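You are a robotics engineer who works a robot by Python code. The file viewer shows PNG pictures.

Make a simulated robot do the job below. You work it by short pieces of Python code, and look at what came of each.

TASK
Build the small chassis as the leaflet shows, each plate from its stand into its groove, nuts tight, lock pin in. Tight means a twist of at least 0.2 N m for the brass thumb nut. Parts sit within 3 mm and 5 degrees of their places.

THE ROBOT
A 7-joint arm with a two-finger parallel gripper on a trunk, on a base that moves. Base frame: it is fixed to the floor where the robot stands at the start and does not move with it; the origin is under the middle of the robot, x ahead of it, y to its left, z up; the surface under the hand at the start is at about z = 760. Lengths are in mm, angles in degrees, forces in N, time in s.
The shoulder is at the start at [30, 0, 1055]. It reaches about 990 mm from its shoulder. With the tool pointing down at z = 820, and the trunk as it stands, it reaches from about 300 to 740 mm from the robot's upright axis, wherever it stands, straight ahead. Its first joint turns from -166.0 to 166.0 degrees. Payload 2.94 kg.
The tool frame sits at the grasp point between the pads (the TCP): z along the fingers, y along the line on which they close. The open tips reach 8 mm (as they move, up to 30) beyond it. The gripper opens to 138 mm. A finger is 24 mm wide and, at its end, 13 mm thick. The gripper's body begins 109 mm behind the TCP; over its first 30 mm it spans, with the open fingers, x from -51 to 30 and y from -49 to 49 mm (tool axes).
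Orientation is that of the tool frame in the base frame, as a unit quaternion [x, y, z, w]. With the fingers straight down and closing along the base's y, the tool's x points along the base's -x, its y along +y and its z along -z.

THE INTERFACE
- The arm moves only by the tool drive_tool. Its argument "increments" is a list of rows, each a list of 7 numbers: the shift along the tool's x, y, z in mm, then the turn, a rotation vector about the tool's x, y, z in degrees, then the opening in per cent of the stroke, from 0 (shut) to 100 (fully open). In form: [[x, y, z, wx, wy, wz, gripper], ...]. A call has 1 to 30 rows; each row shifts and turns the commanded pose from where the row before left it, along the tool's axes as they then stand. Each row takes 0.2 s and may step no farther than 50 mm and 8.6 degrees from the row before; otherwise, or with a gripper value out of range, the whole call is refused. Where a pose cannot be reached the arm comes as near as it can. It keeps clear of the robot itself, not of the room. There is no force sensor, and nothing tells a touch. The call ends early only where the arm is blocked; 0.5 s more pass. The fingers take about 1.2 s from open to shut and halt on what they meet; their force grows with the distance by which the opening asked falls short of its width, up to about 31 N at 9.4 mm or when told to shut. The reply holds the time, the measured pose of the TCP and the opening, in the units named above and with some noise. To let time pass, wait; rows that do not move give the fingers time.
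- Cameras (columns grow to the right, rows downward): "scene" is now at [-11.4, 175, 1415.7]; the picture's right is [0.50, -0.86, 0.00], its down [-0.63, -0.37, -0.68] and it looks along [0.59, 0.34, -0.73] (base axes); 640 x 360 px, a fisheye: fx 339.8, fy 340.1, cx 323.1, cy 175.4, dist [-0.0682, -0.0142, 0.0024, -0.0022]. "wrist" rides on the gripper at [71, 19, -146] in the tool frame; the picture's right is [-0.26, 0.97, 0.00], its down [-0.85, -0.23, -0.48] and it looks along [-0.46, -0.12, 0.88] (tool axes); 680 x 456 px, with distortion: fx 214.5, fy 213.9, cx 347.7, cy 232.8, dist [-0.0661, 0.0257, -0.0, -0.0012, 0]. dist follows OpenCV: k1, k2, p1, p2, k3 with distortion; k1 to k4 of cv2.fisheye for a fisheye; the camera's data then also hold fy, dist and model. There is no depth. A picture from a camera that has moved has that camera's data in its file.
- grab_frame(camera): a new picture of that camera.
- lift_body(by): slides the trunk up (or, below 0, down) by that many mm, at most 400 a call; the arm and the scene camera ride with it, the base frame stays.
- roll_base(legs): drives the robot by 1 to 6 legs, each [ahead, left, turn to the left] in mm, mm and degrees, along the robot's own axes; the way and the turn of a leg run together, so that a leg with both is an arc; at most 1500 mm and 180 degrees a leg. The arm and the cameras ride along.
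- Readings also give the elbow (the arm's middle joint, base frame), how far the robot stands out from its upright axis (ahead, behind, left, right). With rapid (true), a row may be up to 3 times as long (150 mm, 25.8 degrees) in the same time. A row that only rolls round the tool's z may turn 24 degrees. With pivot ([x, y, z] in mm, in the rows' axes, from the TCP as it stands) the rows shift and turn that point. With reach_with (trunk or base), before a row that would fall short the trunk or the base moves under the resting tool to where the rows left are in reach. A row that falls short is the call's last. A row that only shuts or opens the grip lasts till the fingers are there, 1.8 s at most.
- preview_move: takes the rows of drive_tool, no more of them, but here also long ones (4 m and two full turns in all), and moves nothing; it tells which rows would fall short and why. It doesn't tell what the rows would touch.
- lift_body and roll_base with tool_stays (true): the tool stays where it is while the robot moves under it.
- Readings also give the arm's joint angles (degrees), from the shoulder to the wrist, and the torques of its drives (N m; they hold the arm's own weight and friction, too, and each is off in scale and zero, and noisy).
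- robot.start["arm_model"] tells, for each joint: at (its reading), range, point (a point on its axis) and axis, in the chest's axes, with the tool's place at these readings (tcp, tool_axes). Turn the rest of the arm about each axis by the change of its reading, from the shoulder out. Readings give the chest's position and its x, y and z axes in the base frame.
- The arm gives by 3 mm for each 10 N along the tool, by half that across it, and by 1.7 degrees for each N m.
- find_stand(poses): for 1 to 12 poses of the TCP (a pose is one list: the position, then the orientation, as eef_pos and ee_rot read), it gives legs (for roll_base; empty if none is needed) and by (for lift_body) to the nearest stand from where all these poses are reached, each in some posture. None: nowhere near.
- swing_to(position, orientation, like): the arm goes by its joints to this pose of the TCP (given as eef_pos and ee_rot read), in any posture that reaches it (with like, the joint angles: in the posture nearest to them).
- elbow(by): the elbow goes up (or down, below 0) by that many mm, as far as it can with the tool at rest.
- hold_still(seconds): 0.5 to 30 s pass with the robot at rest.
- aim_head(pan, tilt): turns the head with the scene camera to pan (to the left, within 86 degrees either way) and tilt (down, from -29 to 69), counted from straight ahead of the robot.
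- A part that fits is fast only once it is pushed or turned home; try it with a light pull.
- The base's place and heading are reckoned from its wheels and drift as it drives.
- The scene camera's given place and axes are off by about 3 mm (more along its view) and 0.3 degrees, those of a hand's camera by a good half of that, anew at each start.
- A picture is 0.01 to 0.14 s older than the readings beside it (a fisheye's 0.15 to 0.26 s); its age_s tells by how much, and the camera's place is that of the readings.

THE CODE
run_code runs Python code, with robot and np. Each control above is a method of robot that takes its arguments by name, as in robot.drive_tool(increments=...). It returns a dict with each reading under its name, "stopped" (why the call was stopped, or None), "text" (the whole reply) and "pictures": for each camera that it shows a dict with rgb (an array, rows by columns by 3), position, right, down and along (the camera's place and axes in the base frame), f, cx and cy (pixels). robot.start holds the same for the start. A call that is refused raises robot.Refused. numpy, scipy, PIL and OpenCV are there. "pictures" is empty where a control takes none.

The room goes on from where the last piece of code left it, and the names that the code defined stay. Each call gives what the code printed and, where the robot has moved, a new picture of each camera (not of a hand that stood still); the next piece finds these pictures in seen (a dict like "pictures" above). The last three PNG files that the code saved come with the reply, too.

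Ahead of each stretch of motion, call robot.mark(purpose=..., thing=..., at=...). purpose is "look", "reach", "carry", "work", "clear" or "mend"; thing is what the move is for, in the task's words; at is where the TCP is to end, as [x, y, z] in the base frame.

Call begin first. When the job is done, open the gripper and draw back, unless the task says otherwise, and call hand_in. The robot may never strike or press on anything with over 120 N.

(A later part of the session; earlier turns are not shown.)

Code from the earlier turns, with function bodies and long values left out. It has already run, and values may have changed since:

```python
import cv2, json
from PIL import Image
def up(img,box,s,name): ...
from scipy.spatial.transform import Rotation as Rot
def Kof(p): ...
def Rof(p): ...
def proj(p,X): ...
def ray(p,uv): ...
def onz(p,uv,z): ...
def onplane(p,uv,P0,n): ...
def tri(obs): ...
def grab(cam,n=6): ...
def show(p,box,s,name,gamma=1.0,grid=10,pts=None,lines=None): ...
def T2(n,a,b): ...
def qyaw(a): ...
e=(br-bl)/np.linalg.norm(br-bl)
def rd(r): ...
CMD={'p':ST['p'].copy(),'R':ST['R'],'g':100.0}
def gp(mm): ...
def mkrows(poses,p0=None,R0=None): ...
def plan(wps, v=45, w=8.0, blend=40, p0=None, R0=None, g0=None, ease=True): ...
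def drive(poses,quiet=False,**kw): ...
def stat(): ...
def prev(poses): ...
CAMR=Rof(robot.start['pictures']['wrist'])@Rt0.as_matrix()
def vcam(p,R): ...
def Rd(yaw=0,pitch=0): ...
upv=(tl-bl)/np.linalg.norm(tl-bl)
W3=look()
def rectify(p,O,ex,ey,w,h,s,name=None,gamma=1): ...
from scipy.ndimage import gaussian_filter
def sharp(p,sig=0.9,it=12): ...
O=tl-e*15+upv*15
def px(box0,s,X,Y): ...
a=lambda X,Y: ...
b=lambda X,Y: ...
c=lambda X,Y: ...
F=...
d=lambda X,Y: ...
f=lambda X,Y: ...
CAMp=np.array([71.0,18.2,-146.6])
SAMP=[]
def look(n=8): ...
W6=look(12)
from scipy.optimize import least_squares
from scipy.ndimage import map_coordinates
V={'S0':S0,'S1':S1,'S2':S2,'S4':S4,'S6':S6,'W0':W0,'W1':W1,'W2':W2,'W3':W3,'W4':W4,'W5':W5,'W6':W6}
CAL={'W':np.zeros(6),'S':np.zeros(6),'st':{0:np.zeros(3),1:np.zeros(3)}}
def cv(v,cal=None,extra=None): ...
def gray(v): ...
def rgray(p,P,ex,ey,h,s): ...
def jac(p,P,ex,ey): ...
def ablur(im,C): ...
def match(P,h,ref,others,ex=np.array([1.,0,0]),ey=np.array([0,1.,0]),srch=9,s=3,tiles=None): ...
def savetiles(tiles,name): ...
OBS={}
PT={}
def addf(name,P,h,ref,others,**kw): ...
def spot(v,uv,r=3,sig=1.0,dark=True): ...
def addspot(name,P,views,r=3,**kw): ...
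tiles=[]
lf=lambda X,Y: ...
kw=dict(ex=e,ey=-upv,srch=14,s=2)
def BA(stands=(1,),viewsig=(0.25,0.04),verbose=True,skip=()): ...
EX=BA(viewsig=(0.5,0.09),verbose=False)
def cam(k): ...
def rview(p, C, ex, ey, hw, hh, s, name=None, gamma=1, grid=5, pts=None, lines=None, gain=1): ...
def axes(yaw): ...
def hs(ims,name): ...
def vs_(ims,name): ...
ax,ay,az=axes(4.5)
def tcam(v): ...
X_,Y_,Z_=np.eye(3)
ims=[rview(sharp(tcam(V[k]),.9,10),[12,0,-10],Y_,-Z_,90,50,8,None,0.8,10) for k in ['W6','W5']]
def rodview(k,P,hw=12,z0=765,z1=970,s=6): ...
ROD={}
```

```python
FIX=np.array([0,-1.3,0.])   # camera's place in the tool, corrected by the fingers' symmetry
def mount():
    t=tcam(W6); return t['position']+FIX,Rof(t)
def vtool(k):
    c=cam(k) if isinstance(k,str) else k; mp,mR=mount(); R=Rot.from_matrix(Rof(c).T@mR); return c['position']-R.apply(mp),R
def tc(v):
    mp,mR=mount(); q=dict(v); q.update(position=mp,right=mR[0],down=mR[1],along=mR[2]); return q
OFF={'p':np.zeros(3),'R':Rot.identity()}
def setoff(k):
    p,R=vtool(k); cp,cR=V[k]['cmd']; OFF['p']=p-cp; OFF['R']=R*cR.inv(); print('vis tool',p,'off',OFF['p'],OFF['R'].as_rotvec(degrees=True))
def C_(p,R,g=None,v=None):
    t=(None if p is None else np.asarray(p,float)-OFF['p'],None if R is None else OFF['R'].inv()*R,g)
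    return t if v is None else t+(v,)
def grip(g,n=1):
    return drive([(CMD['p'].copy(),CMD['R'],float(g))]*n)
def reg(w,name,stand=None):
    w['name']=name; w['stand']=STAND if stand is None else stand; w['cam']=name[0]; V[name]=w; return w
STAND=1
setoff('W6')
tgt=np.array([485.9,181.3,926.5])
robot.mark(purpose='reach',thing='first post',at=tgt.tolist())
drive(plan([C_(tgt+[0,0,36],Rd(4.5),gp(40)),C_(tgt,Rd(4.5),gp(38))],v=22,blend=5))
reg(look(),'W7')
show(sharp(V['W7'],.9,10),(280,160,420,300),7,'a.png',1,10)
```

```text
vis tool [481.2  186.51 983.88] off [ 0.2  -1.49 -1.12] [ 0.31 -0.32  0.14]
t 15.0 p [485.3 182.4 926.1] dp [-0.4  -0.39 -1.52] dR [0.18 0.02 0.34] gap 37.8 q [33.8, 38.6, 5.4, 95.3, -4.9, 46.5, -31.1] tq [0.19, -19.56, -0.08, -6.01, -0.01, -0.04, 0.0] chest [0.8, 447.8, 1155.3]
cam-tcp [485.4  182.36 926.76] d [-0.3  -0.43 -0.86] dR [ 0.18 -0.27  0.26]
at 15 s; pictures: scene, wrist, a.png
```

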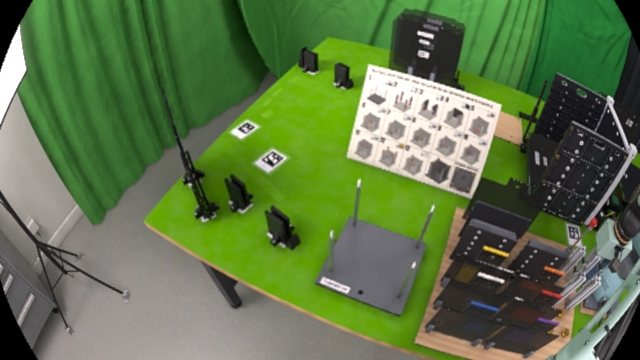

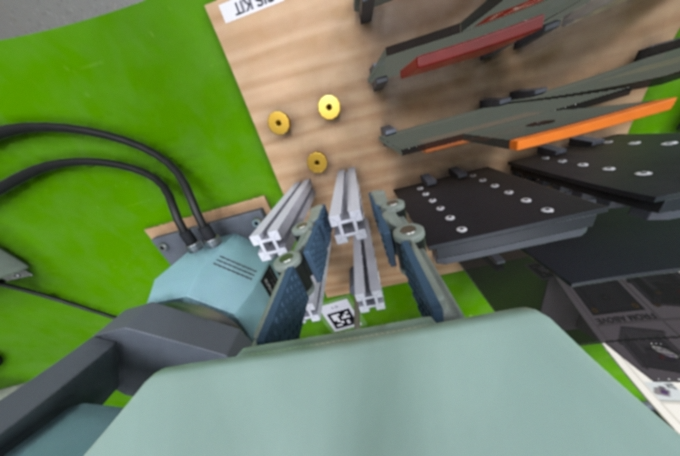

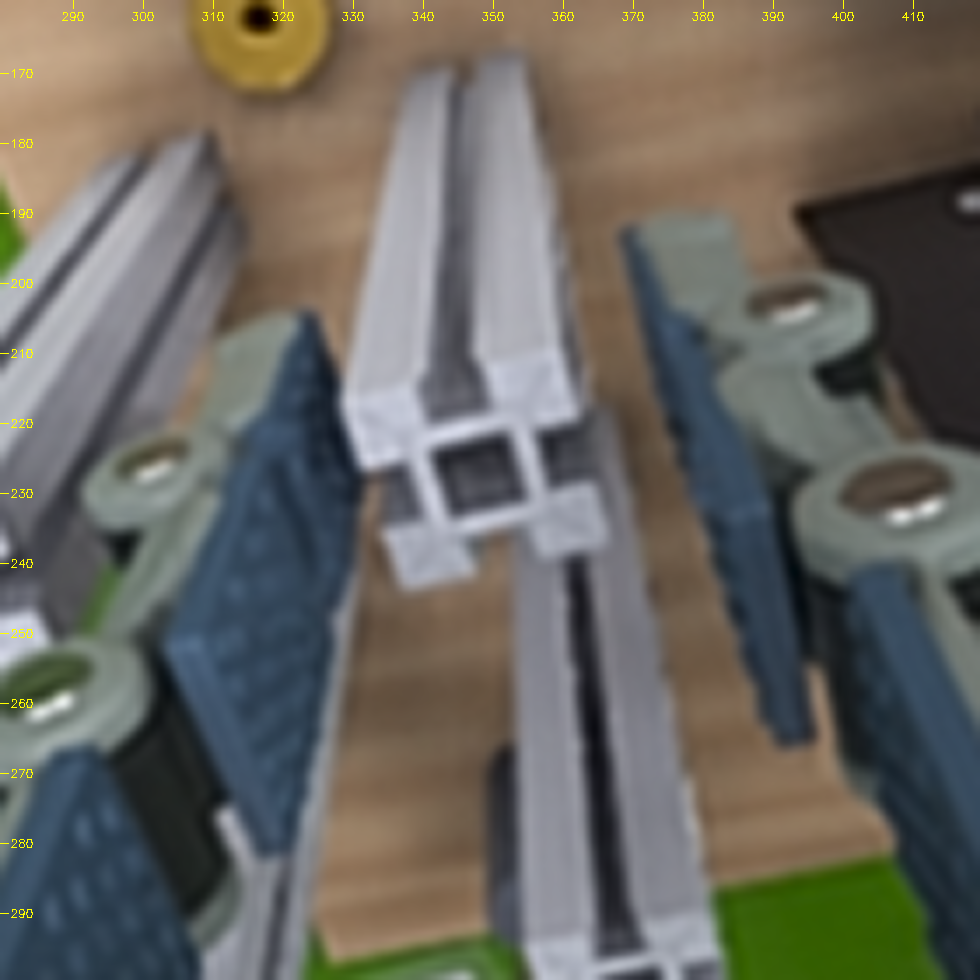

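```python
def edge_meas(p,X,D,rng=2.5,pol=0):
    # X: sample points, D: their 3D edge directions. Returns measured px, normals, strength
    uv=proj(p,X); t=proj(p,X+0.3*D)-uv; t/=np.linalg.norm(t,axis=1,keepdims=True); n=np.stack([-t[:,1],t[:,0]],1)
    s=np.arange(-rng-0.5,rng+0.51,0.125); al=np.array([-1,0,1.])
    P=uv[:,None,None,:]+s[None,:,None,None]*n[:,None,None,:]+al[None,None,:,None]*t[:,None,None,:]
    if 'spl' not in p.setdefault('cache',{}) :
        from scipy.ndimage import spline_filter
        p['cache']['spl']=[spline_filter(gaussian_filter(p['f32'][...,c],0.5),3) for c in range(3)]
    I=np.stack([map_coordinates(p['cache']['spl'][c],[P[...,1],P[...,0]],order=3,prefilter=False,mode='nearest').mean(2) for c in range(3)],-1)
    G=(I[:,8:]-I[:,:-8]); s2=s[4:-4]; m=np.linalg.norm(G,axis=2)
    pk=(m[:,1:-1]>m[:,:-2])&(m[:,1:-1]>=m[:,2:]); sc=m[:,1:-1]*pk*np.exp(-.5*(s2[1:-1]/(rng*0.6))**2)
    i=sc.argmax(1)+1; k=np.arange(len(X)); a,b,c=m[k,i-1],m[k,i],m[k,i+1]; d=0.5*(a-c)/np.where(np.abs(a-2*b+c)>1e-9,a-2*b+c,-1e-9)
    off=s2[i]+np.clip(d,-1,1)*0.125; ok=(sc.max(1)>0)&(uv[:,0]>3)&(uv[:,1]>3)&(uv[:,0]<p['f32'].shape[1]-4)&(uv[:,1]<p['f32'].shape[0]-4)
    return uv+off[:,None]*n,n,b*ok
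def efit(items,x0,sig,rngs=(2.5,1.5,1.2),thr=5,step=2.0,trim=1.5,verbose=True,labels=None):
    # items(x) -> list of (camera, A, B)
    x0=np.array(x0,float); x=x0.copy(); sig=np.array(sig,float)
    for rng in rngs:
        E=items(x); meas=[]
        for (p,A,B) in E:
            L=np.linalg.norm(np.diff(proj(p,A+np.linspace(0,1,6)[:,None]*(B-A)),axis=0),axis=1).sum(); N=int(np.clip((L-2*trim)/step,1,40)); f0=min(trim/max(L,1e-6),0.5); ts=np.linspace(f0,1-f0,N) if N>1 else np.array([.5])
            D=np.tile((B-A)/np.linalg.norm(B-A),(len(ts),1)); m,n,g=edge_meas(p,A+ts[:,None]*(B-A),D,rng); w=np.clip(g/25,0,1)*(g>thr)/np.sqrt(max(1,N/8)); meas.append((ts,m,n,w))
        def raw(x): return [((proj(p,A+ts[:,None]*(B-A))-m)*n).sum(1) for (p,A,B),(ts,m,n,w) in zip(items(x),meas)]
        def res(x):
            r_=np.concatenate(raw(x))/0.25; r_=np.sign(r_)*np.sqrt(2*np.log1p(r_**2/2))*np.concatenate([m[3] for m in meas])
            return np.r_[r_,(x-x0)/sig]
        s=least_squares(res,x,max_nfev=15,diff_step=None,x_scale=np.minimum(sig,1)); x=s.x
    sd=np.sqrt(np.diag(np.linalg.inv(s.jac.T@s.jac))); rr=raw(x)
    if verbose: print('fit',x,'+-',sd); print('  edge res',[(round(float(np.average(r_,weights=m[3])),1) if m[3].sum()>0.05 else None) for r_,m in zip(rr,meas)])
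    return x
def seglines(E,p=None): return [proj(p or c,A+np.linspace(0,1,8)[:,None]*(B-A)) for c,A,B in E if p is None or c is p]
# post: frame at the centre of its top face, z along it (down), x toward the camera side
def post_edges(x,front_from=0,L=160):
    R=Rot.from_rotvec(x[3:6],degrees=True); T=lambda *a:x[:3]+R.apply(a); h,s,d,b=12+x[6],3.5-x[6],7+x[6],4.5-x[6]; E=[]
    for k in range(4):
        c,sn=[(1,0),(0,1),(-1,0),(0,-1)][k]; Q=lambda u,v,z=0:T(c*u-sn*v,sn*u+c*v,z)
        E+=[(Q(h,s),Q(h,h)),(Q(h,-h),Q(h,-s)),(Q(d,s),Q(h,s)),(Q(d,-s),Q(h,-s)),(Q(b,-b),Q(b,b)),(Q(d,-s),Q(d,s))]
    E+=[(T(h,-h,2),T(h,-h,L-3)),(T(h,s,2),T(h,s,L-3)),(T(h,-h,L),T(h,-s,L)),(T(h,s,L),T(h,h,L))]
    return E
def fitpost(w,x0=(0,0,-2,0,0,0,0),sig=(3,3,3,1,1,2,.4),name='a.png',rngs=(3.5,2,1.2)):
    p=tc(w); it=lambda x:[(p,A,B) for A,B in post_edges(x)]; x=efit(it,x0,sig,rngs=rngs,trim=1.5)
    if name: show(sharp(w,.9,8),(300,160,400,260),9,name,1,10,lines=seglines(it(x)))
    return x
x7=fitpost(V['W7'],x0=(0.5,-1.5,-3,0,0,0,0))
```

```text
fit [-0.5  -1.75 -2.66  0.09 -0.38  0.19  0.2 ] +- [0.29 0.09 0.56 0.12 0.17 0.28 0.04]
  edge res [0.3, 0.3, -0.3, 0.3, -0.1, -0.0, -0.2, 0.1, -0.3, 0.1, 0.1, 0.0, -0.0, -0.1, -0.1, 0.5, -0.1, -0.1, 0.2, 0.1, -0.3, 0.3, -0.1, -0.1, -0.1, 0.4, 0.1, -0.9]
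at 15 s; pictures: a.png
```

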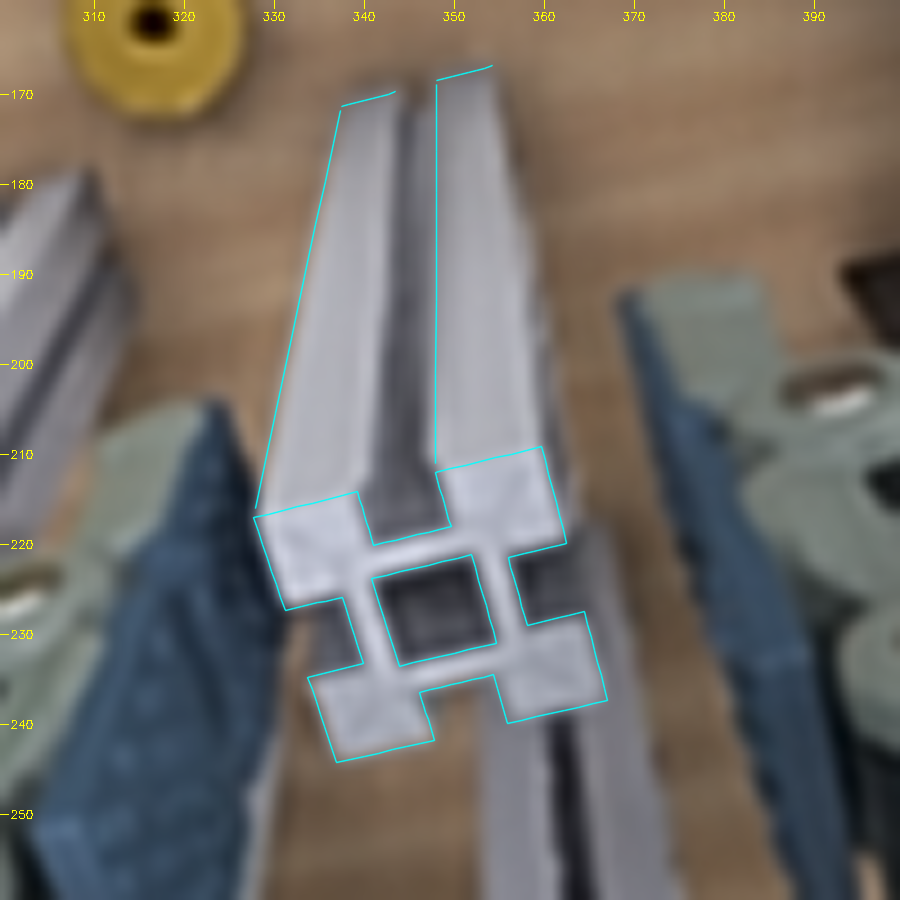

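```python
def tmove(d,g=None,n=1,rot=None):
    p=CMD['p']+CMD['R'].apply(d); R=CMD['R'] if rot is None else CMD['R']*Rot.from_rotvec(rot,degrees=True)
    return (p,R,CMD['g'] if g is None else g)
a=tmove([-0.4,-1.6,0],gp(32))
drive([a,(a[0],a[1],0.0)])
reg(look(),'W8'); x8=fitpost(V['W8'],x0=(0,0,-3,0,0,0,0.2))
```

```text
t 15.7 p [485.1 181.7 927. ] dp [-1.12  0.47 -0.63] dR [ 0.18 -0.1   0.22] gap 24.0 q [34.0, 38.5, 5.4, 95.2, -4.9, 46.7, -31.3] tq [-0.34, -18.37, 0.15, -6.59, -0.1, 0.04, 0.02] chest [0.8, 447.8, 1155.3]
cam-tcp [484.41 180.08 926.99] d [-1.81 -1.15 -0.63] dR [ 0.32 -0.16  0.23]
fit [-1.02  0.11 -1.3   0.6  -0.67  0.05  0.16] +- [0.29 0.08 0.57 0.11 0.21 0.31 0.04]
  edge res [-0.9, None, -0.2, 0.3, -0.1, 0.0, -0.1, 0.1, -0.2, 0.2, 0.1, 0.1, 0.0, -0.1, -0.1, 0.9, -0.1, -0.2, 0.1, 0.2, -0.1, 0.4, -0.1, -0.1, -0.1, 0.3, 0.8, -0.1]
at 16 s; pictures: scene, wrist, a.png
```

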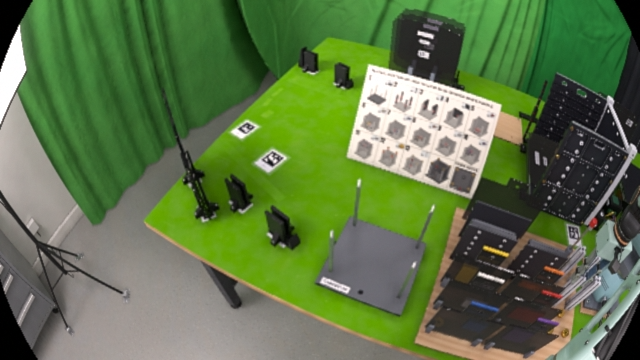

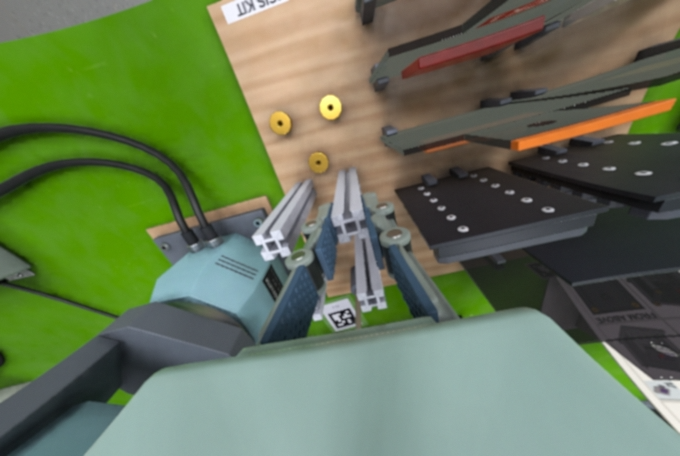

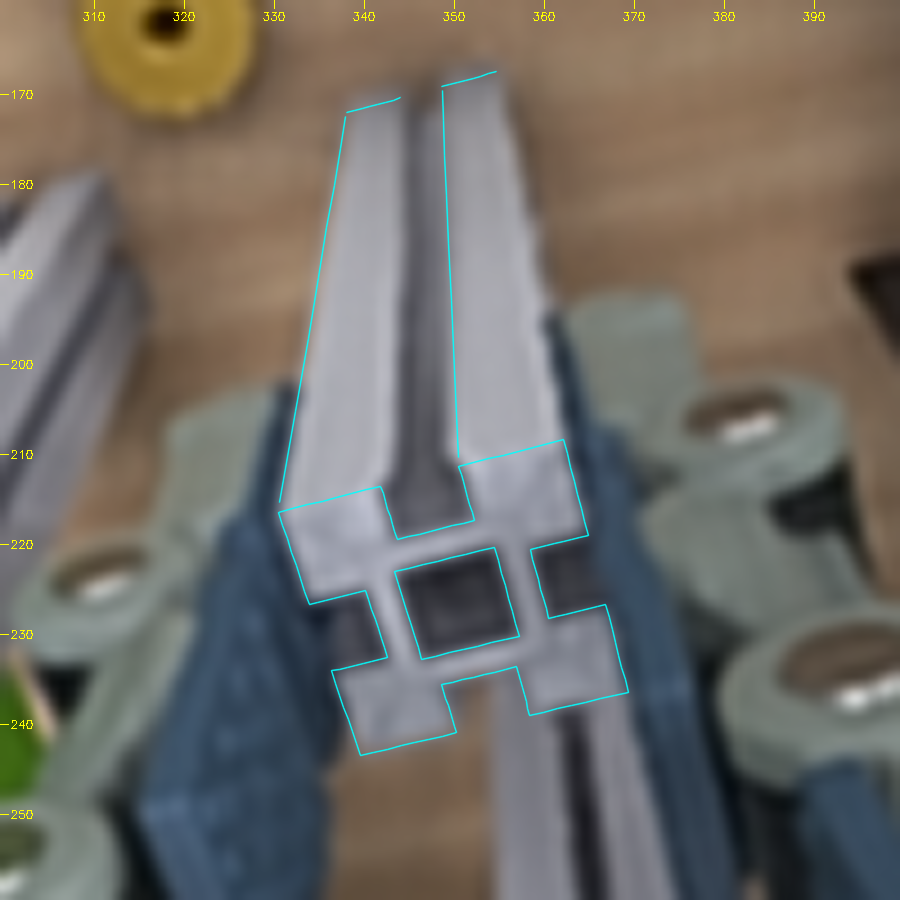

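```python
OFF['p']=np.array([-0.5,0.3,-0.8]); OFF['R']=Rot.from_rotvec([0.25,-0.25,0.2],degrees=True)
robot.mark(purpose='carry',thing='first post',at=[468,805,936])
p0=CMD['p']+OFF['p']
ps=plan([C_([p0[0],p0[1],1135],None,0),C_([470,700,1175],Rd(4.4),0),C_([467.5,805.3,1170],Rd(4.4),0)],v=42,blend=[35,20])
print([p[0].round().tolist() for p in ps])
k=[i for i,p in enumerate(ps) if p[0][1]>660][0]+1
drive(ps[:k]); reg(look(),'W9')
drive(ps[k:]); reg(look(12),'W10'); reg(grab('scene',8),'S10')
x9=fitpost(V['W9'],x0=x8,name=None); x10=fitpost(V['W10'],x0=x8,name=None)
show(sharp(V['W9'],.9,8),(220,60,470,270),5,'a.png',1,10)
show(sharp(V['W10'],.9,8),(220,60,470,270),5,'b.png',1,10)
```

```text
[[486.0, 181.0, 948.0], [486.0, 181.0, 990.0], [486.0, 181.0, 1032.0], [486.0, 181.0, 1074.0], [486.0, 183.0, 1114.0], [486.0, 204.0, 1136.0], [484.0, 244.0, 1141.0], [483.0, 285.0, 1144.0], [482.0, 327.0, 1147.0], [481.0, 369.0, 1150.0], [479.0, 410.0, 1153.0], [478.0, 452.0, 1157.0], [477.0, 493.0, 1160.0], [476.0, 535.0, 1163.0], [474.0, 576.0, 1166.0], [473.0, 618.0, 1169.0], [472.0, 659.0, 1173.0], [470.0, 701.0, 1175.0], [469.0, 743.0, 1174.0], [468.0, 784.0, 1172.0], [468.0, 805.0, 1171.0]]
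t 19.9 p [ 466.2  700.5 1179.7] dp [-4.3  -0.42  4.51] dR [ 0.25 -0.37 -0.19] gap 24.0 q [-11.2, 21.3, 26.3, 80.9, -9.6, 80.0, 33.3] tq [0.36, -16.01, 1.37, -7.73, 0.07, -0.02, -0.11] chest [0.8, 447.7, 1155.2]
cam-tcp [ 467.2   701.16 1178.61] d [-3.3   0.23  3.42] dR [ 0.13 -0.47 -0.07]
t 21.0 p [ 468.5  803.  1172.7] dp [ 0.5 -2.   1.9] dR [-0.09 -0.38 -0.19] gap 24.0 q [-24.0, 32.3, 26.4, 65.6, -14.0, 85.2, 43.7] tq [0.24, -18.94, 2.05, -7.65, 0.06, -0.02, -0.1] chest [0.8, 447.7, 1155.2]
cam-tcp [ 469.07  802.73 1173.84] d [ 1.07 -2.27  3.04] dR [ 0.01 -0.55 -0.16]
fit [-1.94 -0.13  0.29  0.53  0.34  0.18  0.17] +- [0.28 0.08 0.56 0.08 0.1  0.3  0.04]
  edge res [-0.3, -0.4, -0.2, 0.3, 0.0, 0.4, -0.0, 0.1, -0.1, 0.4, 0.1, 0.2, -0.0, 0.1, -0.5, 1.0, -0.2, -0.2, 0.0, 0.1, -0.2, 0.2, -0.1, 0.1, -0.1, 0.3, 0.0, 0.1]
fit [-2.15 -0.23  0.85  0.51  0.27  0.06  0.13] +- [0.29 0.09 0.59 0.08 0.13 0.32 0.04]
  edge res [-0.3, -0.3, -0.5, 0.3, -0.0, 0.5, -0.0, 0.3, -0.1, 0.3, 0.1, 0.5, -0.3, -0.0, -0.6, -0.2, -0.2, -0.1, 0.1, -0.0, -0.1, 0.3, -0.1, 0.2, -0.0, 0.2, 0.4, -0.2]
at 21 s; pictures: scene, wrist, a.png, b.png
```

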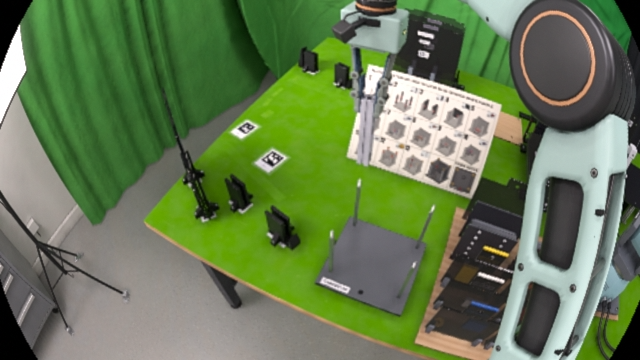

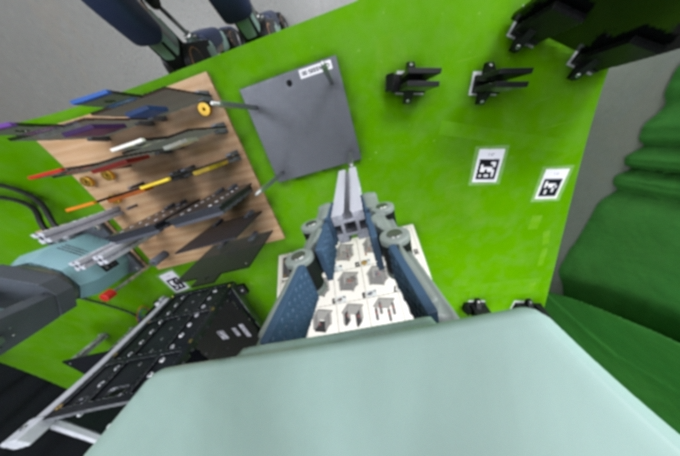

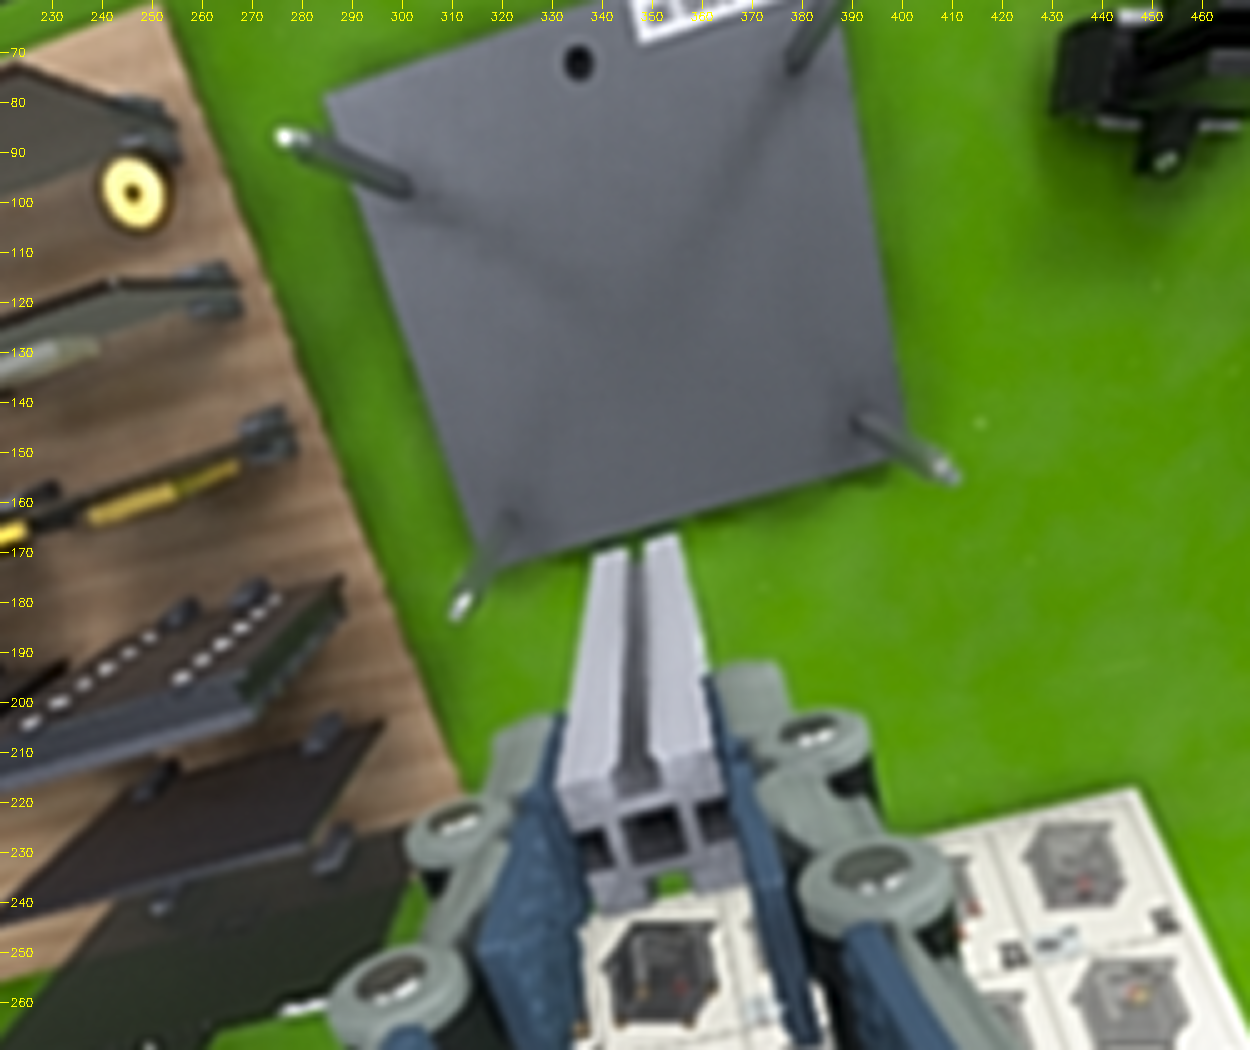

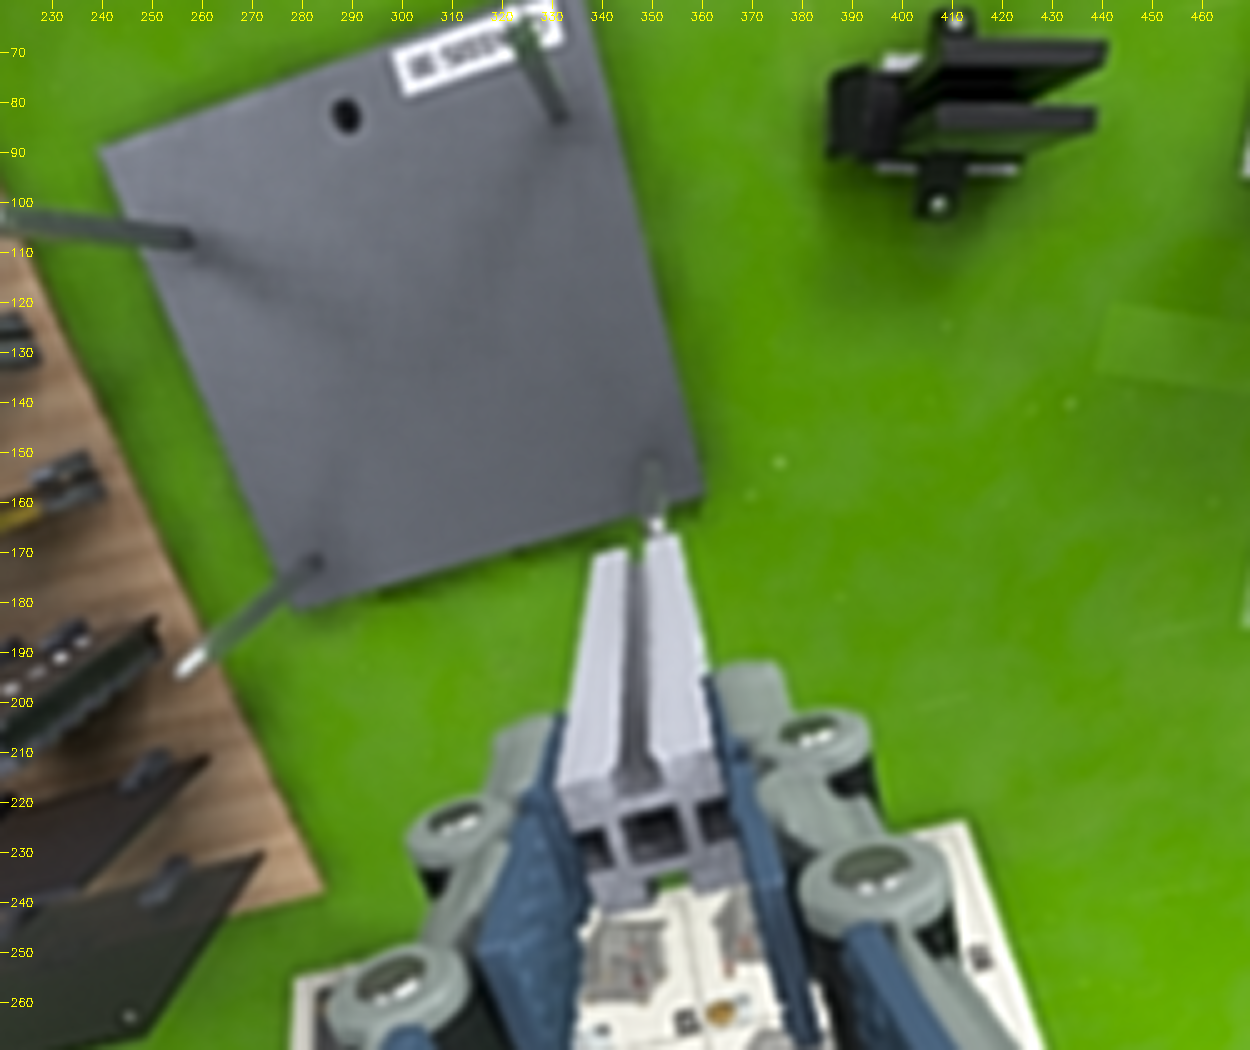

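```python
def fitG(S,verbose=True):
    def res(x):
        G=Rot.from_rotvec(x[3:],degrees=True); C=np.array([450,500,1000.]); o=[]
        for w in S:
            p,R=(vtool(w['name']) if 'name' in w else (w['tp'],w['tR'])); cp,cR=w['cmd']
            o.append(np.r_[p-(G.apply(cp-C)+C+x[:3]),(R*(G*cR).inv()).as_rotvec(degrees=True)*4])
        return np.array(o)
    s=least_squares(lambda x:res(x).ravel(),np.zeros(6)); 
    if verbose:
        print('G',s.x); 
        for w,r_ in zip(S,res(s.x)): print(w.get('name'),r_[:3],r_[3:]/4)
    return s.x
LM={}   # landmark: (half size, ref view, kwargs)
for n,h,ref in [('tag0',26,'W6'),('tag1',30,'W3'),('tag2',30,'W3'),('hole',12,'W2'),('lab1',13,'W2'),('P2',13,'W5'),('P3',13,'W6')]: LM[n]=(h,ref,{})
for n,h in [('L11',36),('L12',36),('L14',38),('L15',40),('L3',38),('L8',38),('L5',36)]: LM[n]=(h,'W4',dict(ex=e,ey=-upv,s=2))
def autoobs(k,names=None,minsc=0.93,srch=7):
    got={}
    for n in (names or LM):
        h,ref,kw_=LM[n]; uv=proj(cv(V[k]),PT[n]); H,Wd=V[k]['f32'].shape[:2]
        if ref==k or not(8<uv[0]<Wd-8 and 8<uv[1]<H-8) or (PT[n]-V[k]['position'])@V[k]['along']<30: continue
        # patch point: where the reference observation meets the patch plane
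        nn=np.cross(kw_.get('ex',X_),kw_.get('ey',Y_)); P=onplane(cv(V[ref]),OBS[n][ref],PT[n],nn)
        o,sc=match(P,h,ref,[k],srch=srch,**kw_)
        if k in o and sc[k]>=minsc: OBS[n][k]=o[k]; got[n]=sc[k]
    return got
for k in ['W7','W8','W9','W10','S10']: print(k,autoobs(k))
for k in ['W7','W8']:
    for n in ['nutA','nutB','nutC']: OBS[n][k]=spot(V[k],proj(cv(V[k]),PT[n]))
addspot('nutD',None,dict(W2=f(931,267),W9=(246,98),W10=(204,108)))
EX=BA(viewsig=(0.5,0.09),verbose=True)
G=fitG([w for w in SAMP])
```

```text
W7 {'tag0': 0.99, 'P3': 0.97}
W8 {'tag0': 0.99, 'P3': 0.97}
W9 {'tag0': 0.98, 'tag1': 0.99, 'tag2': 1.0, 'hole': 1.0, 'lab1': 1.0, 'P2': 0.94, 'L11': 1.0, 'L14': 1.0, 'L5': 0.96}
W10 {'tag1': 1.0, 'tag2': 1.0, 'hole': 1.0, 'lab1': 1.0, 'P2': 0.98, 'L8': 0.99}
S10 {'tag1': 0.97, 'tag2': 0.97, 'hole': 0.99, 'lab1': 0.99, 'L12': 0.99, 'L14': 1.0, 'L15': 0.99, 'L3': 0.97, 'L8': 0.99, 'L5': 0.97}
nutD [310.23 500.73 780.3 ] [array([0.5, 0. ]), array([-0.3,  0.3]), array([-0.3, -0.4])]
W [ 0.85  0.25 -2.02  0.01  0.12  0.05] +- [1.24 1.13 1.24 0.08 0.06 0.05]
S [-0.35 -0.61 -1.01  0.17  0.01 -0.37] +- [1.42 1.4  1.42 0.09 0.07 0.07]
{1: array([0., 0., 0.]), 0: array([-0.62, -5.26,  0.21])}
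S0 [-0.08 -0.11 -0.08  0.01 -0.   -0.01] {'tag1': [-0.1, -0.0], 'tag2': [-0.1, -0.0], 'hole': [0.1, 0.3], 'lab1': [0.1, 0.0], 'nutA': [-0.2, -0.1], 'nutB': [-0.1, -0.0], 'nutC': [-0.4, 0.1], 'P1': [0.1, 0.0], 'P2': [0.2, 0.0], 'P3': [-0.0, -0.1], 'kitlab': [0.1, -0.0], 'L11': [-0.0, 0.1], 'L12': [0.0, 0.1], 'L3': [0.0, -0.3], 'L8': [0.1, -0.1]}
S1 [-0.09 -0.17  0.29  0.02 -0.05 -0.01] {'tag0': [0.1, -0.0], 'tag1': [-0.1, 0.1], 'tag2': [-0.1, -0.1], 'hole': [-0.2, 0.0], 'lab1': [-0.0, -0.1], 'kitlab': [0.1, 0.1], 'L11': [0.0, 0.1], 'L12': [0.1, 0.0], 'L3': [0.0, -0.2], 'L8': [0.1, -0.0]}
S10 [-0.01  0.05 -0.03 -0.01  0.02 -0.  ] {'tag1': [0.1, 0.1], 'tag2': [-0.0, 0.0], 'hole': [-0.1, -0.0], 'lab1': [-0.0, 0.0], 'L12': [0.1, 0.1], 'L14': [-0.0, -0.1], 'L15': [-0.1, -0.0], 'L3': [0.1, -0.1], 'L8': [0.1, 0.0], 'L5': [-0.1, -0.0]}
S2 [ 0.1   0.21 -0.08  0.01  0.02  0.04] {'tag1': [0.1, 0.1], 'tag2': [0.0, 0.1], 'hole': [-0.1, -0.1], 'lab1': [-0.1, -0.0], 'P1': [0.0, -0.1], 'L14': [-0.1, 0.1], 'L15': [0.0, 0.0], 'L8': [0.0, 0.0], 'L5': [0.0, -0.0]}
S4 [ 0.08  0.04 -0.08 -0.01  0.02 -0.02] {'tag1': [0.0, 0.1], 'tag2': [-0.1, 0.0], 'hole': [-0.0, -0.1], 'lab1': [-0.1, -0.1], 'L11': [0.1, 0.1], 'L12': [0.0, 0.1], 'L14': [0.0, -0.1], 'L15': [-0.1, 0.0], 'L8': [0.1, 0.0]}
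S6 [ 0.01 -0.   -0.   -0.01  0.02 -0.02] {'tag1': [-0.0, 0.1], 'tag2': [-0.1, -0.0], 'hole': [-0.0, -0.1], 'lab1': [-0.1, -0.0], 'L11': [0.1, 0.1], 'L12': [0.1, 0.1], 'L14': [0.0, -0.0], 'L15': [-0.0, 0.0], 'L3': [0.1, -0.1], 'L8': [0.0, 0.0], 'L5': [-0.0, -0.0]}
W0 [-0.36  0.18  0.38  0.04 -0.03  0.06] {'hole': [0.0, 0.0], 'nutA': [-0.1, 0.0], 'nutB': [0.0, -0.1], 'nutC': [-0.2, -0.0], 'P1': [0.1, -0.1], 'P2': [0.0, 0.1], 'kitlab': [0.0, -0.0], 'L12': [0.0, 0.0], 'L8': [0.0, -0.0]}
W1 [ 0.53  0.09 -0.9  -0.04 -0.01 -0.06] {'hole': [0.0, 0.0], 'lab1': [-0.0, 0.0], 'nutA': [-0.1, 0.1], 'nutB': [0.1, -0.2], 'nutC': [-0.0, 0.1], 'P1': [-0.0, -0.1], 'P2': [0.1, 0.0], 'P3': [0.0, -0.0], 'kitlab': [0.1, 0.0], 'L11': [-0.0, -0.0], 'L3': [-0.0, 0.0]}
W10 [-0.39  0.02 -0.09 -0.01  0.11  0.03] {'tag1': [0.0, -0.0], 'tag2': [0.0, -0.0], 'hole': [-0.0, 0.0], 'lab1': [-0.0, -0.0], 'P2': [-0.0, -0.0], 'L8': [-0.0, -0.1], 'nutD': [0.0, 0.1]}
W2 [ 0.43  0.27 -0.27  0.06 -0.02  0.04] {'tag2': [-0.1, 0.1], 'hole': [-0.0, -0.0], 'lab1': [0.1, 0.0], 'P1': [-0.1, 0.1], 'P2': [0.1, -0.2], 'P3': [-0.0, 0.1], 'L11': [-0.0, 0.0], 'L12': [0.0, -0.0], 'L14': [0.1, -0.0], 'L15': [0.1, -0.1], 'nutD': [-0.1, 0.0]}
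W3 [ 0.09 -0.19  0.03 -0.04 -0.01 -0.06] {'tag1': [0.1, -0.0], 'tag2': [-0.0, -0.0], 'L11': [-0.0, 0.0], 'L12': [-0.0, 0.0], 'L14': [0.0, -0.0], 'L8': [-0.0, 0.0], 'L5': [0.0, 0.0]}
W4 [-0.32  0.38 -0.26  0.05  0.05  0.02] {'L11': [0.1, 0.0], 'L12': [0.0, 0.0], 'L14': [-0.1, 0.0], 'L15': [-0.0, 0.0], 'L3': [0.0, -0.2], 'L8': [0.0, 0.0], 'L5': [0.0, -0.1]}
W5 [ 0.05 -0.38  0.65 -0.1  -0.03  0.01] {'tag0': [0.1, -0.0], 'nutA': [0.1, 0.1], 'nutB': [-0.1, -0.0], 'nutC': [0.0, -0.0], 'P1': [0.0, 0.0], 'P2': [-0.1, -0.0], 'P3': [-0.0, 0.1], 'L11': [0.0, -0.0], 'L12': [0.0, 0.0], 'L3': [0.0, 0.1], 'L8': [-0.0, -0.1]}
W6 [-0.2   0.17 -0.01  0.03  0.04 -0.03] {'tag0': [-0.0, 0.0], 'nutA': [-0.0, 0.0], 'nutB': [-0.0, -0.1], 'nutC': [0.1, 0.0], 'P1': [-0.0, 0.0], 'P3': [0.0, 0.0], 'kitlab': [-0.0, -0.0]}
W7 [ 0.08 -0.4  -0.42  0.02  0.04  0.01] {'tag0': [0.1, -0.1], 'nutA': [0.1, 0.0], 'nutB': [0.1, 0.1], 'nutC': [-0.2, -0.0], 'P3': [-0.1, -0.0]}
W8 [ 0.14  0.29  0.28 -0.04 -0.08  0.05] {'tag0': [-0.1, 0.1], 'nutA': [-0.0, -0.3], 'nutB': [-0.1, 0.2], 'nutC': [0.1, 0.1], 'P3': [0.1, -0.0]}
W9 [-0.06 -0.44  0.58  0.   -0.05 -0.05] {'tag0': [-0.1, -0.0], 'tag1': [-0.0, 0.1], 'tag2': [0.0, 0.0], 'hole': [-0.1, -0.1], 'lab1': [-0.1, -0.1], 'P2': [0.1, 0.0], 'L11': [-0.0, 0.1], 'L14': [0.0, -0.1], 'L5': [-0.0, 0.3], 'nutD': [0.0, -0.1]}
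{'tag0': [770.5, 110.2, 763.2], 'tag1': [574.4, 1142.7, 762.3], 'tag2': [656.9, 1327.0, 762.5], 'hole': [301.5, 703.8, 777.8], 'lab1': [292.4, 736.5, 778.4], 'nutA': [394.1, 174.7, 783.9], 'nutB': [454.4, 144.7, 784.1], 'nutC': [399.0, 109.8, 783.6], 'P1': [484.3, 181.4, 930.0], 'P2': [488.5, 109.9, 929.7], 'P3': [563.9, 187.6, 930.2], 'kitlab': [282.8, 138.1, 770.0], 'L11': [721.3, 897.2, 805.5], 'L12': [728.4, 816.7, 807.2], 'L14': [742.1, 658.2, 811.2], 'L15': [749.3, 577.3, 812.6], 'L3': [822.9, 744.0, 962.3], 'L8': [778.7, 739.7, 884.1], 'L5': [832.1, 583.3, 956.2], 'nutD': [308.6, 501.7, 783.5]}
G [-1.03  0.31  1.07  0.28 -0.35  0.01]
W5 [-1.27  0.99 -0.16] [-0.24 -0.24  0.22]
W6 [ 0.91 -1.74 -0.81] [0.03 0.05 0.12]
W7 [ 0.13 -0.14 -1.06] [-0.08  0.12  0.26]
W8 [-1.   -0.29  0.03] [-0.01  0.11  0.27]
W9 [-1.21  1.59  1.87] [-0.15 -0.17 -0.13]
W10 [ 2.44 -0.41  0.13] [-0.28 -0.09 -0.14]
at 21 s; pictures: none, as the robot has not moved
```

```python
def sil(p,C,R,hw,z0,z1):
    c=[C+R.apply([sx*hw,sy*hw,0]) for sx in(1,-1) for sy in(1,-1)]; v=C-p['position']; s=np.cross(v,Z_); s/=np.linalg.norm(s)
    o=[(q-C)@s for q in c]; return [(p,c[i]+[0,0,z0],c[i]+[0,0,z1]) for i in (np.argmin(o),np.argmax(o))]
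def cylsil(p,C,r,z0,z1):
    v=C-p['position']; s=np.cross(v,Z_); s/=np.linalg.norm(s); return [(p,C+k*r*s+[0,0,z0],C+k*r*s+[0,0,z1]) for k in(-1,1)]
SG={'FR':(-1,-1),'BR':(1,-1),'BL':(1,1),'FL':(-1,1)}
def rodxy(x,n): return np.r_[x[:2],0]+Rot.from_euler('z',x[2],degrees=True).apply([SG[n][0]*x[3],SG[n][1]*x[4],0])
use={'W1':['FR','BR'],'W2':['FR','BR','BL'],'W3':['FR','BR','BL'],'W5':['BR'],'W9':['FR','BL','FL'],'W10':['FR','BR','FL'],'S6':['FR','BR','BL','FL'],'S0':['FR','BR','BL','FL']}
cams={k:cam(k) for k in use}
for k in cams: cams[k]['cache']=V[k].setdefault('cache',{})
def items(x):
    E=[]; R=Rot.from_euler('z',x[2],degrees=True)
    for k,ns in use.items():
        for n in ns: E+=sil(cams[k],rodxy(x,n),R,x[5]+(x[6] if k[0]=='S' else 0),800,925)
    C=np.r_[x[:2],778]
    for k in ['W2','W9','W10']:
        P=lambda a,b:C+R.apply([a,b,0]); f_,b_,w_=x[7:10]
        E+=[(cams[k],P(-f_,-w_+5),P(-f_,w_-5)),(cams[k],P(b_,-w_+30),P(b_,w_-30)),(cams[k],P(-f_+5,w_),P(b_-5,w_)),(cams[k],P(-f_+5,-w_),P(b_-5,-w_))]
    return E
xc=efit(items,[399.5,711.5,4.4,75,88,3.5,0.5,114,96,109],[3,3,1,2,2,1,1,5,5,5],rngs=(3,2,1.5))
print({n:rodxy(xc,n) for n in SG})
show(sharp(V['W9'],.9,8),(260,40,430,200),7,'a.png',1,10,lines=seglines(items(xc),cams['W9']))
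show(sharp(V['W10'],.9,8),(210,40,380,200),7,'b.png',1,10,lines=seglines(items(xc),cams['W10']))
```

```text
fit [399.22 711.8    4.32  74.9   88.05   3.78   0.14 118.2   96.93 110.42] +- [0.07 0.06 0.03 0.06 0.07 0.04 0.08 0.15 0.16 0.1 ]
  edge res [-0.7, 0.0, -0.0, 0.0, 0.2, 0.3, -0.1, -0.3, 0.1, -0.0, 0.1, 0.0, 0.6, -0.5, 1.0, -0.2, -0.6, 0.1, -0.1, -0.1, 0.9, -0.3, 0.0, -0.0, -0.1, -0.0, 0.3, -0.2, 0.0, 0.6, -0.4, -0.1, -0.1, -0.0, -0.1, 0.0, 0.2, 0.1, -0.4, -0.1, 0.1, 0.2, 0.0, -0.0, -0.0, -0.3, 0.3, -0.1, -0.1, -0.1, -0.1, 0.1, 0.1, 0.1, -0.2, -0.0, -0.0, 0.0]
{'FR': array([331.18, 618.35,   0.  ]), 'BR': array([480.55, 629.64,   0.  ]), 'BL': array([467.27, 805.25,   0.  ]), 'FL': array([317.9 , 793.95,   0.  ])}
at 21 s; pictures: a.png, b.png
```

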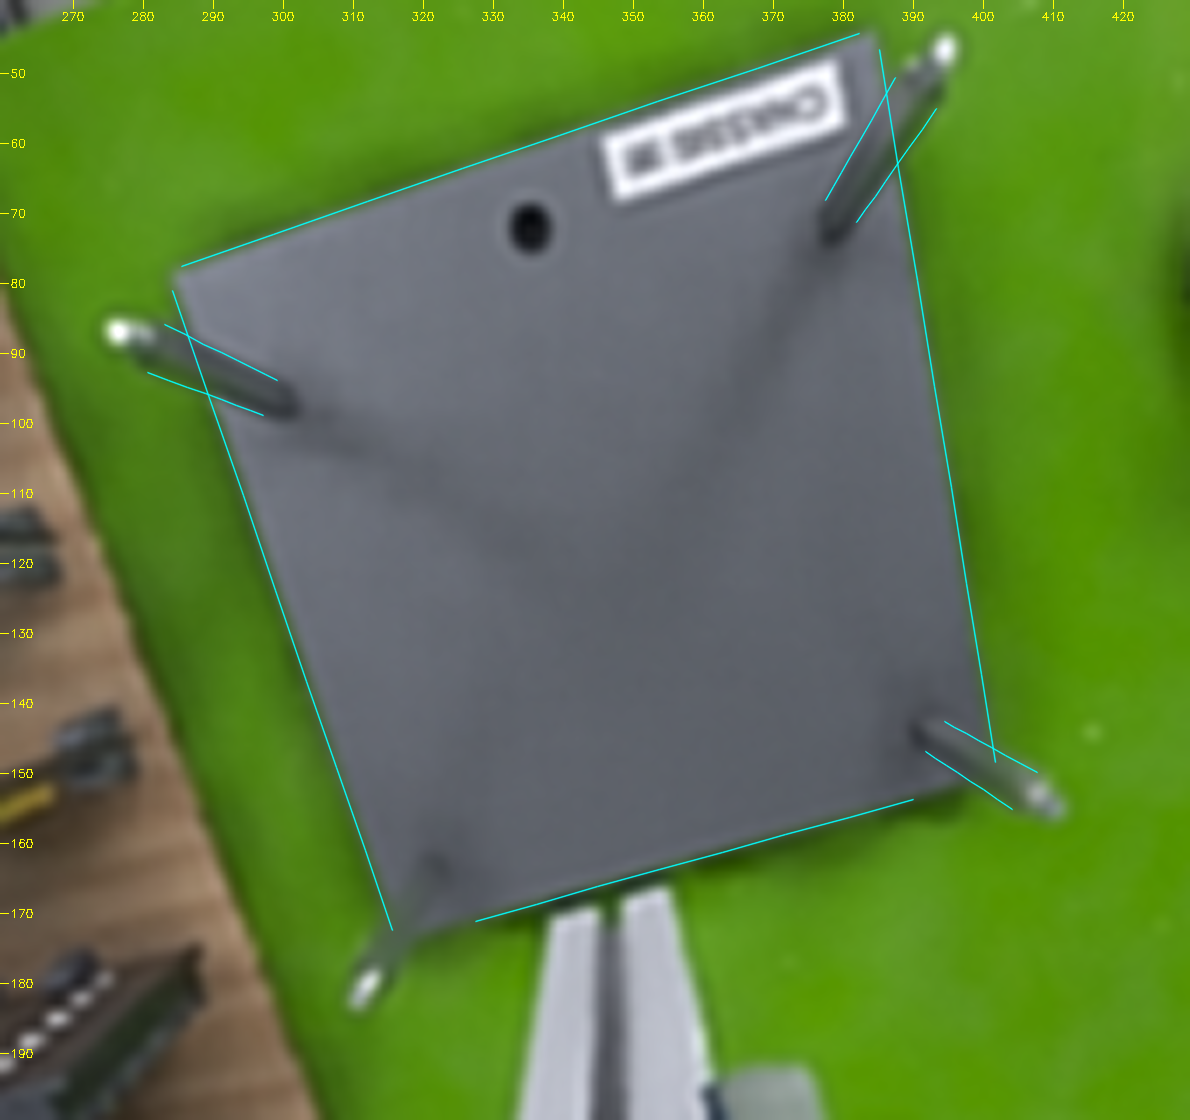

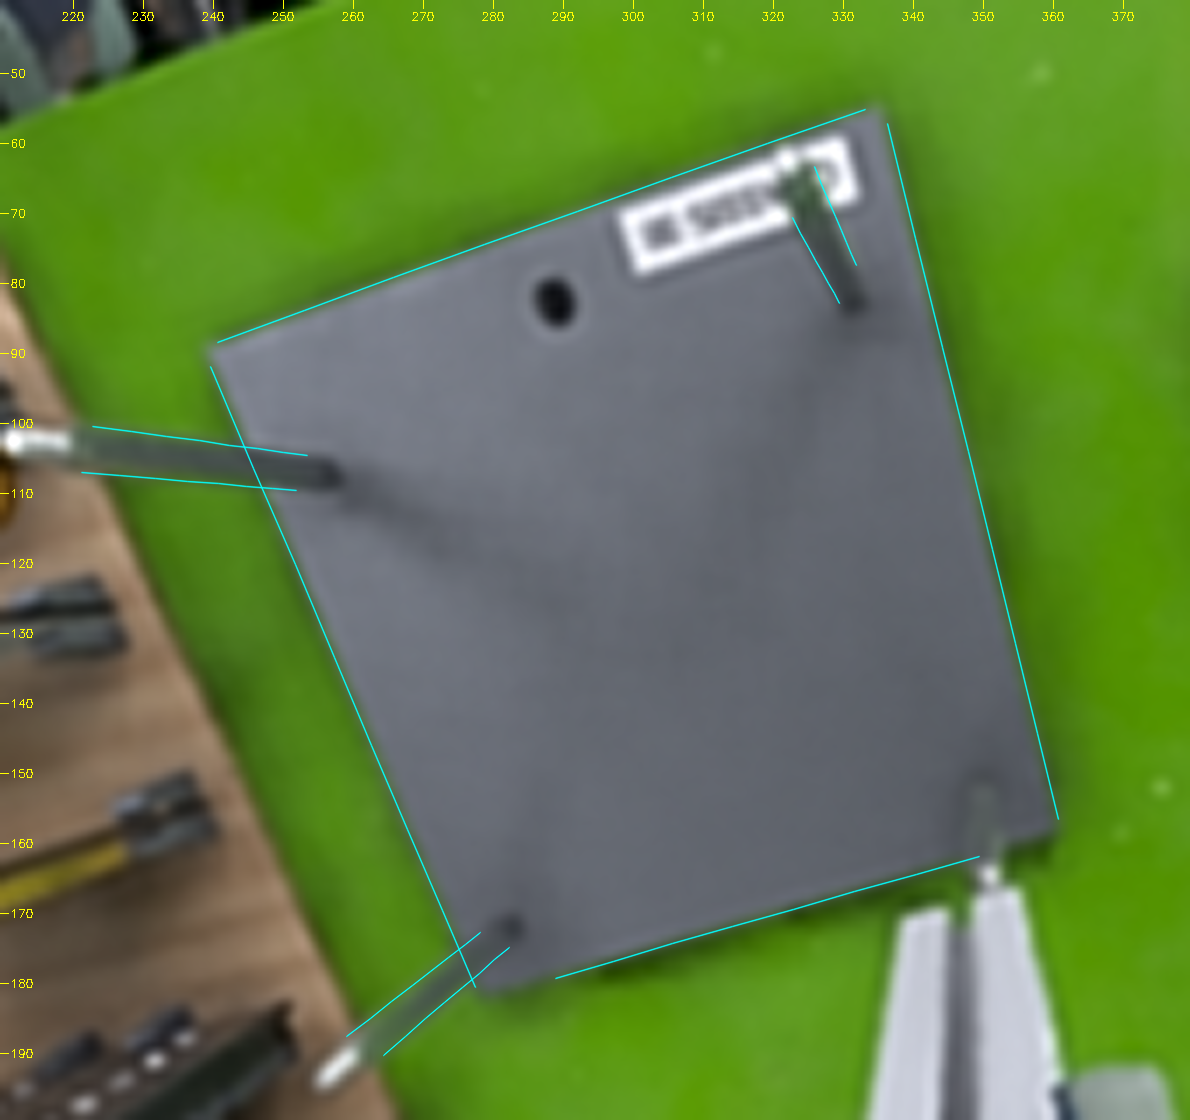

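```python
CH=np.array([399.22,711.8,778.0]); YAW=4.32; RC=Rot.from_euler('z',YAW,degrees=True)
def ch(a,b,z=None):
    p=CH+RC.apply([a,b,0]); 
    if z is not None: p[2]=z
    return p
def loc(k,sig=(0.5,0.09),spots=('nutA','nutB','nutC','nutD'),minsc=0.93,quiet=False):
    got=autoobs(k,minsc=minsc); ns=[n for n in OBS if k in OBS[n]]
    P=np.array([PT[n] for n in ns]).reshape(-1,3); U=np.array([OBS[n][k] for n in ns]).reshape(-1,2)
    def res(x):
        r_=((proj(cv(V[k],None,x),P)-U)/0.12).ravel(); return np.r_[np.sign(r_)*np.sqrt(4*np.log1p(r_**2/4)),x/np.repeat(sig,3)]
    s=least_squares(res,np.zeros(6)); EX[k]=s.x
    if not quiet: print('loc',k,s.x,{n:np.round(r_,1).tolist() for n,r_ in zip(ns,proj(cam(k),P)-U)})
def held(k,x):
    p,R=vtool(k); return p+R.apply(x[:3]),R*Rot.from_rotvec(x[3:6],degrees=True)
def toolfor(x,pt,P,Robj):
    # tool pose that puts the held thing's point pt at P with orientation Robj
    Ro=Rot.from_rotvec(x[3:6],degrees=True); R=Robj*Ro.inv(); return np.asarray(P)-R.apply(x[:3]+Ro.apply(pt)),R
zt=vtool('W8')[0][2]-930.0; print('top in tool z',zt)
xs=[fitpost(V[k],x0=(-1,0,zt,.5,.3,0,.15),sig=(3,3,.3,1,1,2,.2),name=None) for k in ['W9','W10']]; xp=np.mean(xs,0)
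po,Ro=held('W10',xp); print('foot',po+Ro.apply([0,0,160]),'tilt',(Ro*Rd(YAW).inv()).as_rotvec(degrees=True))
setoff('W10')
rod=ch(75,88)
p,R=toolfor(xp,[0,0,160],[rod[0],rod[1],963],Rd(YAW)); print(p)
drive(plan([C_(p+[0,0,30],R),C_(p,R)],v=18,blend=6))
reg(look(),'W11'); reg(grab('scene',8),'S11'); loc('W11'); loc('S11')
po,Ro=held('W11',xp); print('foot',po+Ro.apply([0,0,160])-rod,'tilt',(Ro*Rd(YAW).inv()).as_rotvec(degrees=True))
def boxl(po,Ro,h,z0,z1): return [[po+Ro.apply([a*h,b*h,z]) for z in(z0,z1)] for a in(1,-1) for b in(1,-1)]+[[po+Ro.apply([a*h,b*h,z1]) for a,b in[(1,1),(1,-1),(-1,-1),(-1,1),(1,1)]]]
c=cam('S11'); show(sharp(V['S11'],.8,8),(335,110,395,230),9,'a.png',1,10,lines=[proj(c,L) for L in boxl(po,Ro,12,40,160)])
```

```text
top in tool z -2.615491237969195
fit [ 0.2   0.08 -2.19  0.61  0.21  0.24  0.11] +- [0.14 0.05 0.27 0.08 0.09 0.29 0.03]
  edge res [-0.5, -0.6, -0.1, 0.2, -0.2, 0.3, -0.2, -0.0, 0.0, 0.2, -0.1, 0.2, -0.1, 0.0, -0.4, 0.9, -0.3, -0.3, -0.1, -0.1, -0.0, 0.1, -0.2, 0.1, -0.2, 0.4, -0.0, 0.1]
fit [ 0.24  0.06 -2.14  0.62  0.1   0.22  0.07] +- [0.14 0.06 0.27 0.08 0.13 0.31 0.04]
  edge res [-0.5, -0.6, -0.3, 0.2, -0.2, 0.4, -0.2, 0.0, 0.0, 0.1, -0.1, 0.4, -0.4, -0.2, -0.5, -0.3, -0.3, -0.2, -0.1, -0.2, 0.1, 0.2, -0.2, 0.1, -0.1, 0.3, 0.3, -0.3]
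foot [ 468.31  801.68 1015.79] tilt [-0.87 -0.08 -0.48]
vis tool [ 468.32  804.06 1173.61] off [ 0.32 -0.94  2.81] [-0.   -0.44 -0.13]
[ 467.61  805.17 1120.83]
t 22.1 p [ 467.   804.6 1120. ] dp [-0.29 -1.51  1.98] dR [ 0.29 -0.19 -0.09] gap 24.0 q [-22.9, 32.8, 26.0, 73.9, -13.5, 75.8, 43.7] tq [0.72, -19.14, 1.67, -7.6, 0.02, -0.06, -0.09] chest [0.8, 447.9, 1155.2]
cam-tcp [ 466.89  805.3  1118.6 ] d [-0.4  -0.81  0.58] dR [ 0.28 -0.48 -0.14]
loc W11 [-0.19 -0.05  0.48  0.03  0.03  0.  ] {'tag1': [0.0, 0.0], 'tag2': [0.0, 0.0], 'hole': [-0.0, -0.0], 'lab1': [-0.1, -0.0], 'L8': [0.0, -0.0]}
loc S11 [ 0.03 -0.04  0.03 -0.    0.02 -0.02] {'tag1': [0.0, 0.1], 'tag2': [-0.1, -0.0], 'hole': [-0.0, -0.2], 'lab1': [-0.0, 0.0], 'L12': [0.1, 0.1], 'L14': [-0.0, -0.0], 'L15': [-0.1, 0.0], 'L3': [0.1, -0.1], 'L8': [0.1, 0.0], 'L5': [-0.0, 0.0]}
foot [ -1.04   2.33 183.24] tilt [ 0.31 -0.01  0.  ]
at 22 s; pictures: scene, wrist, a.png
```

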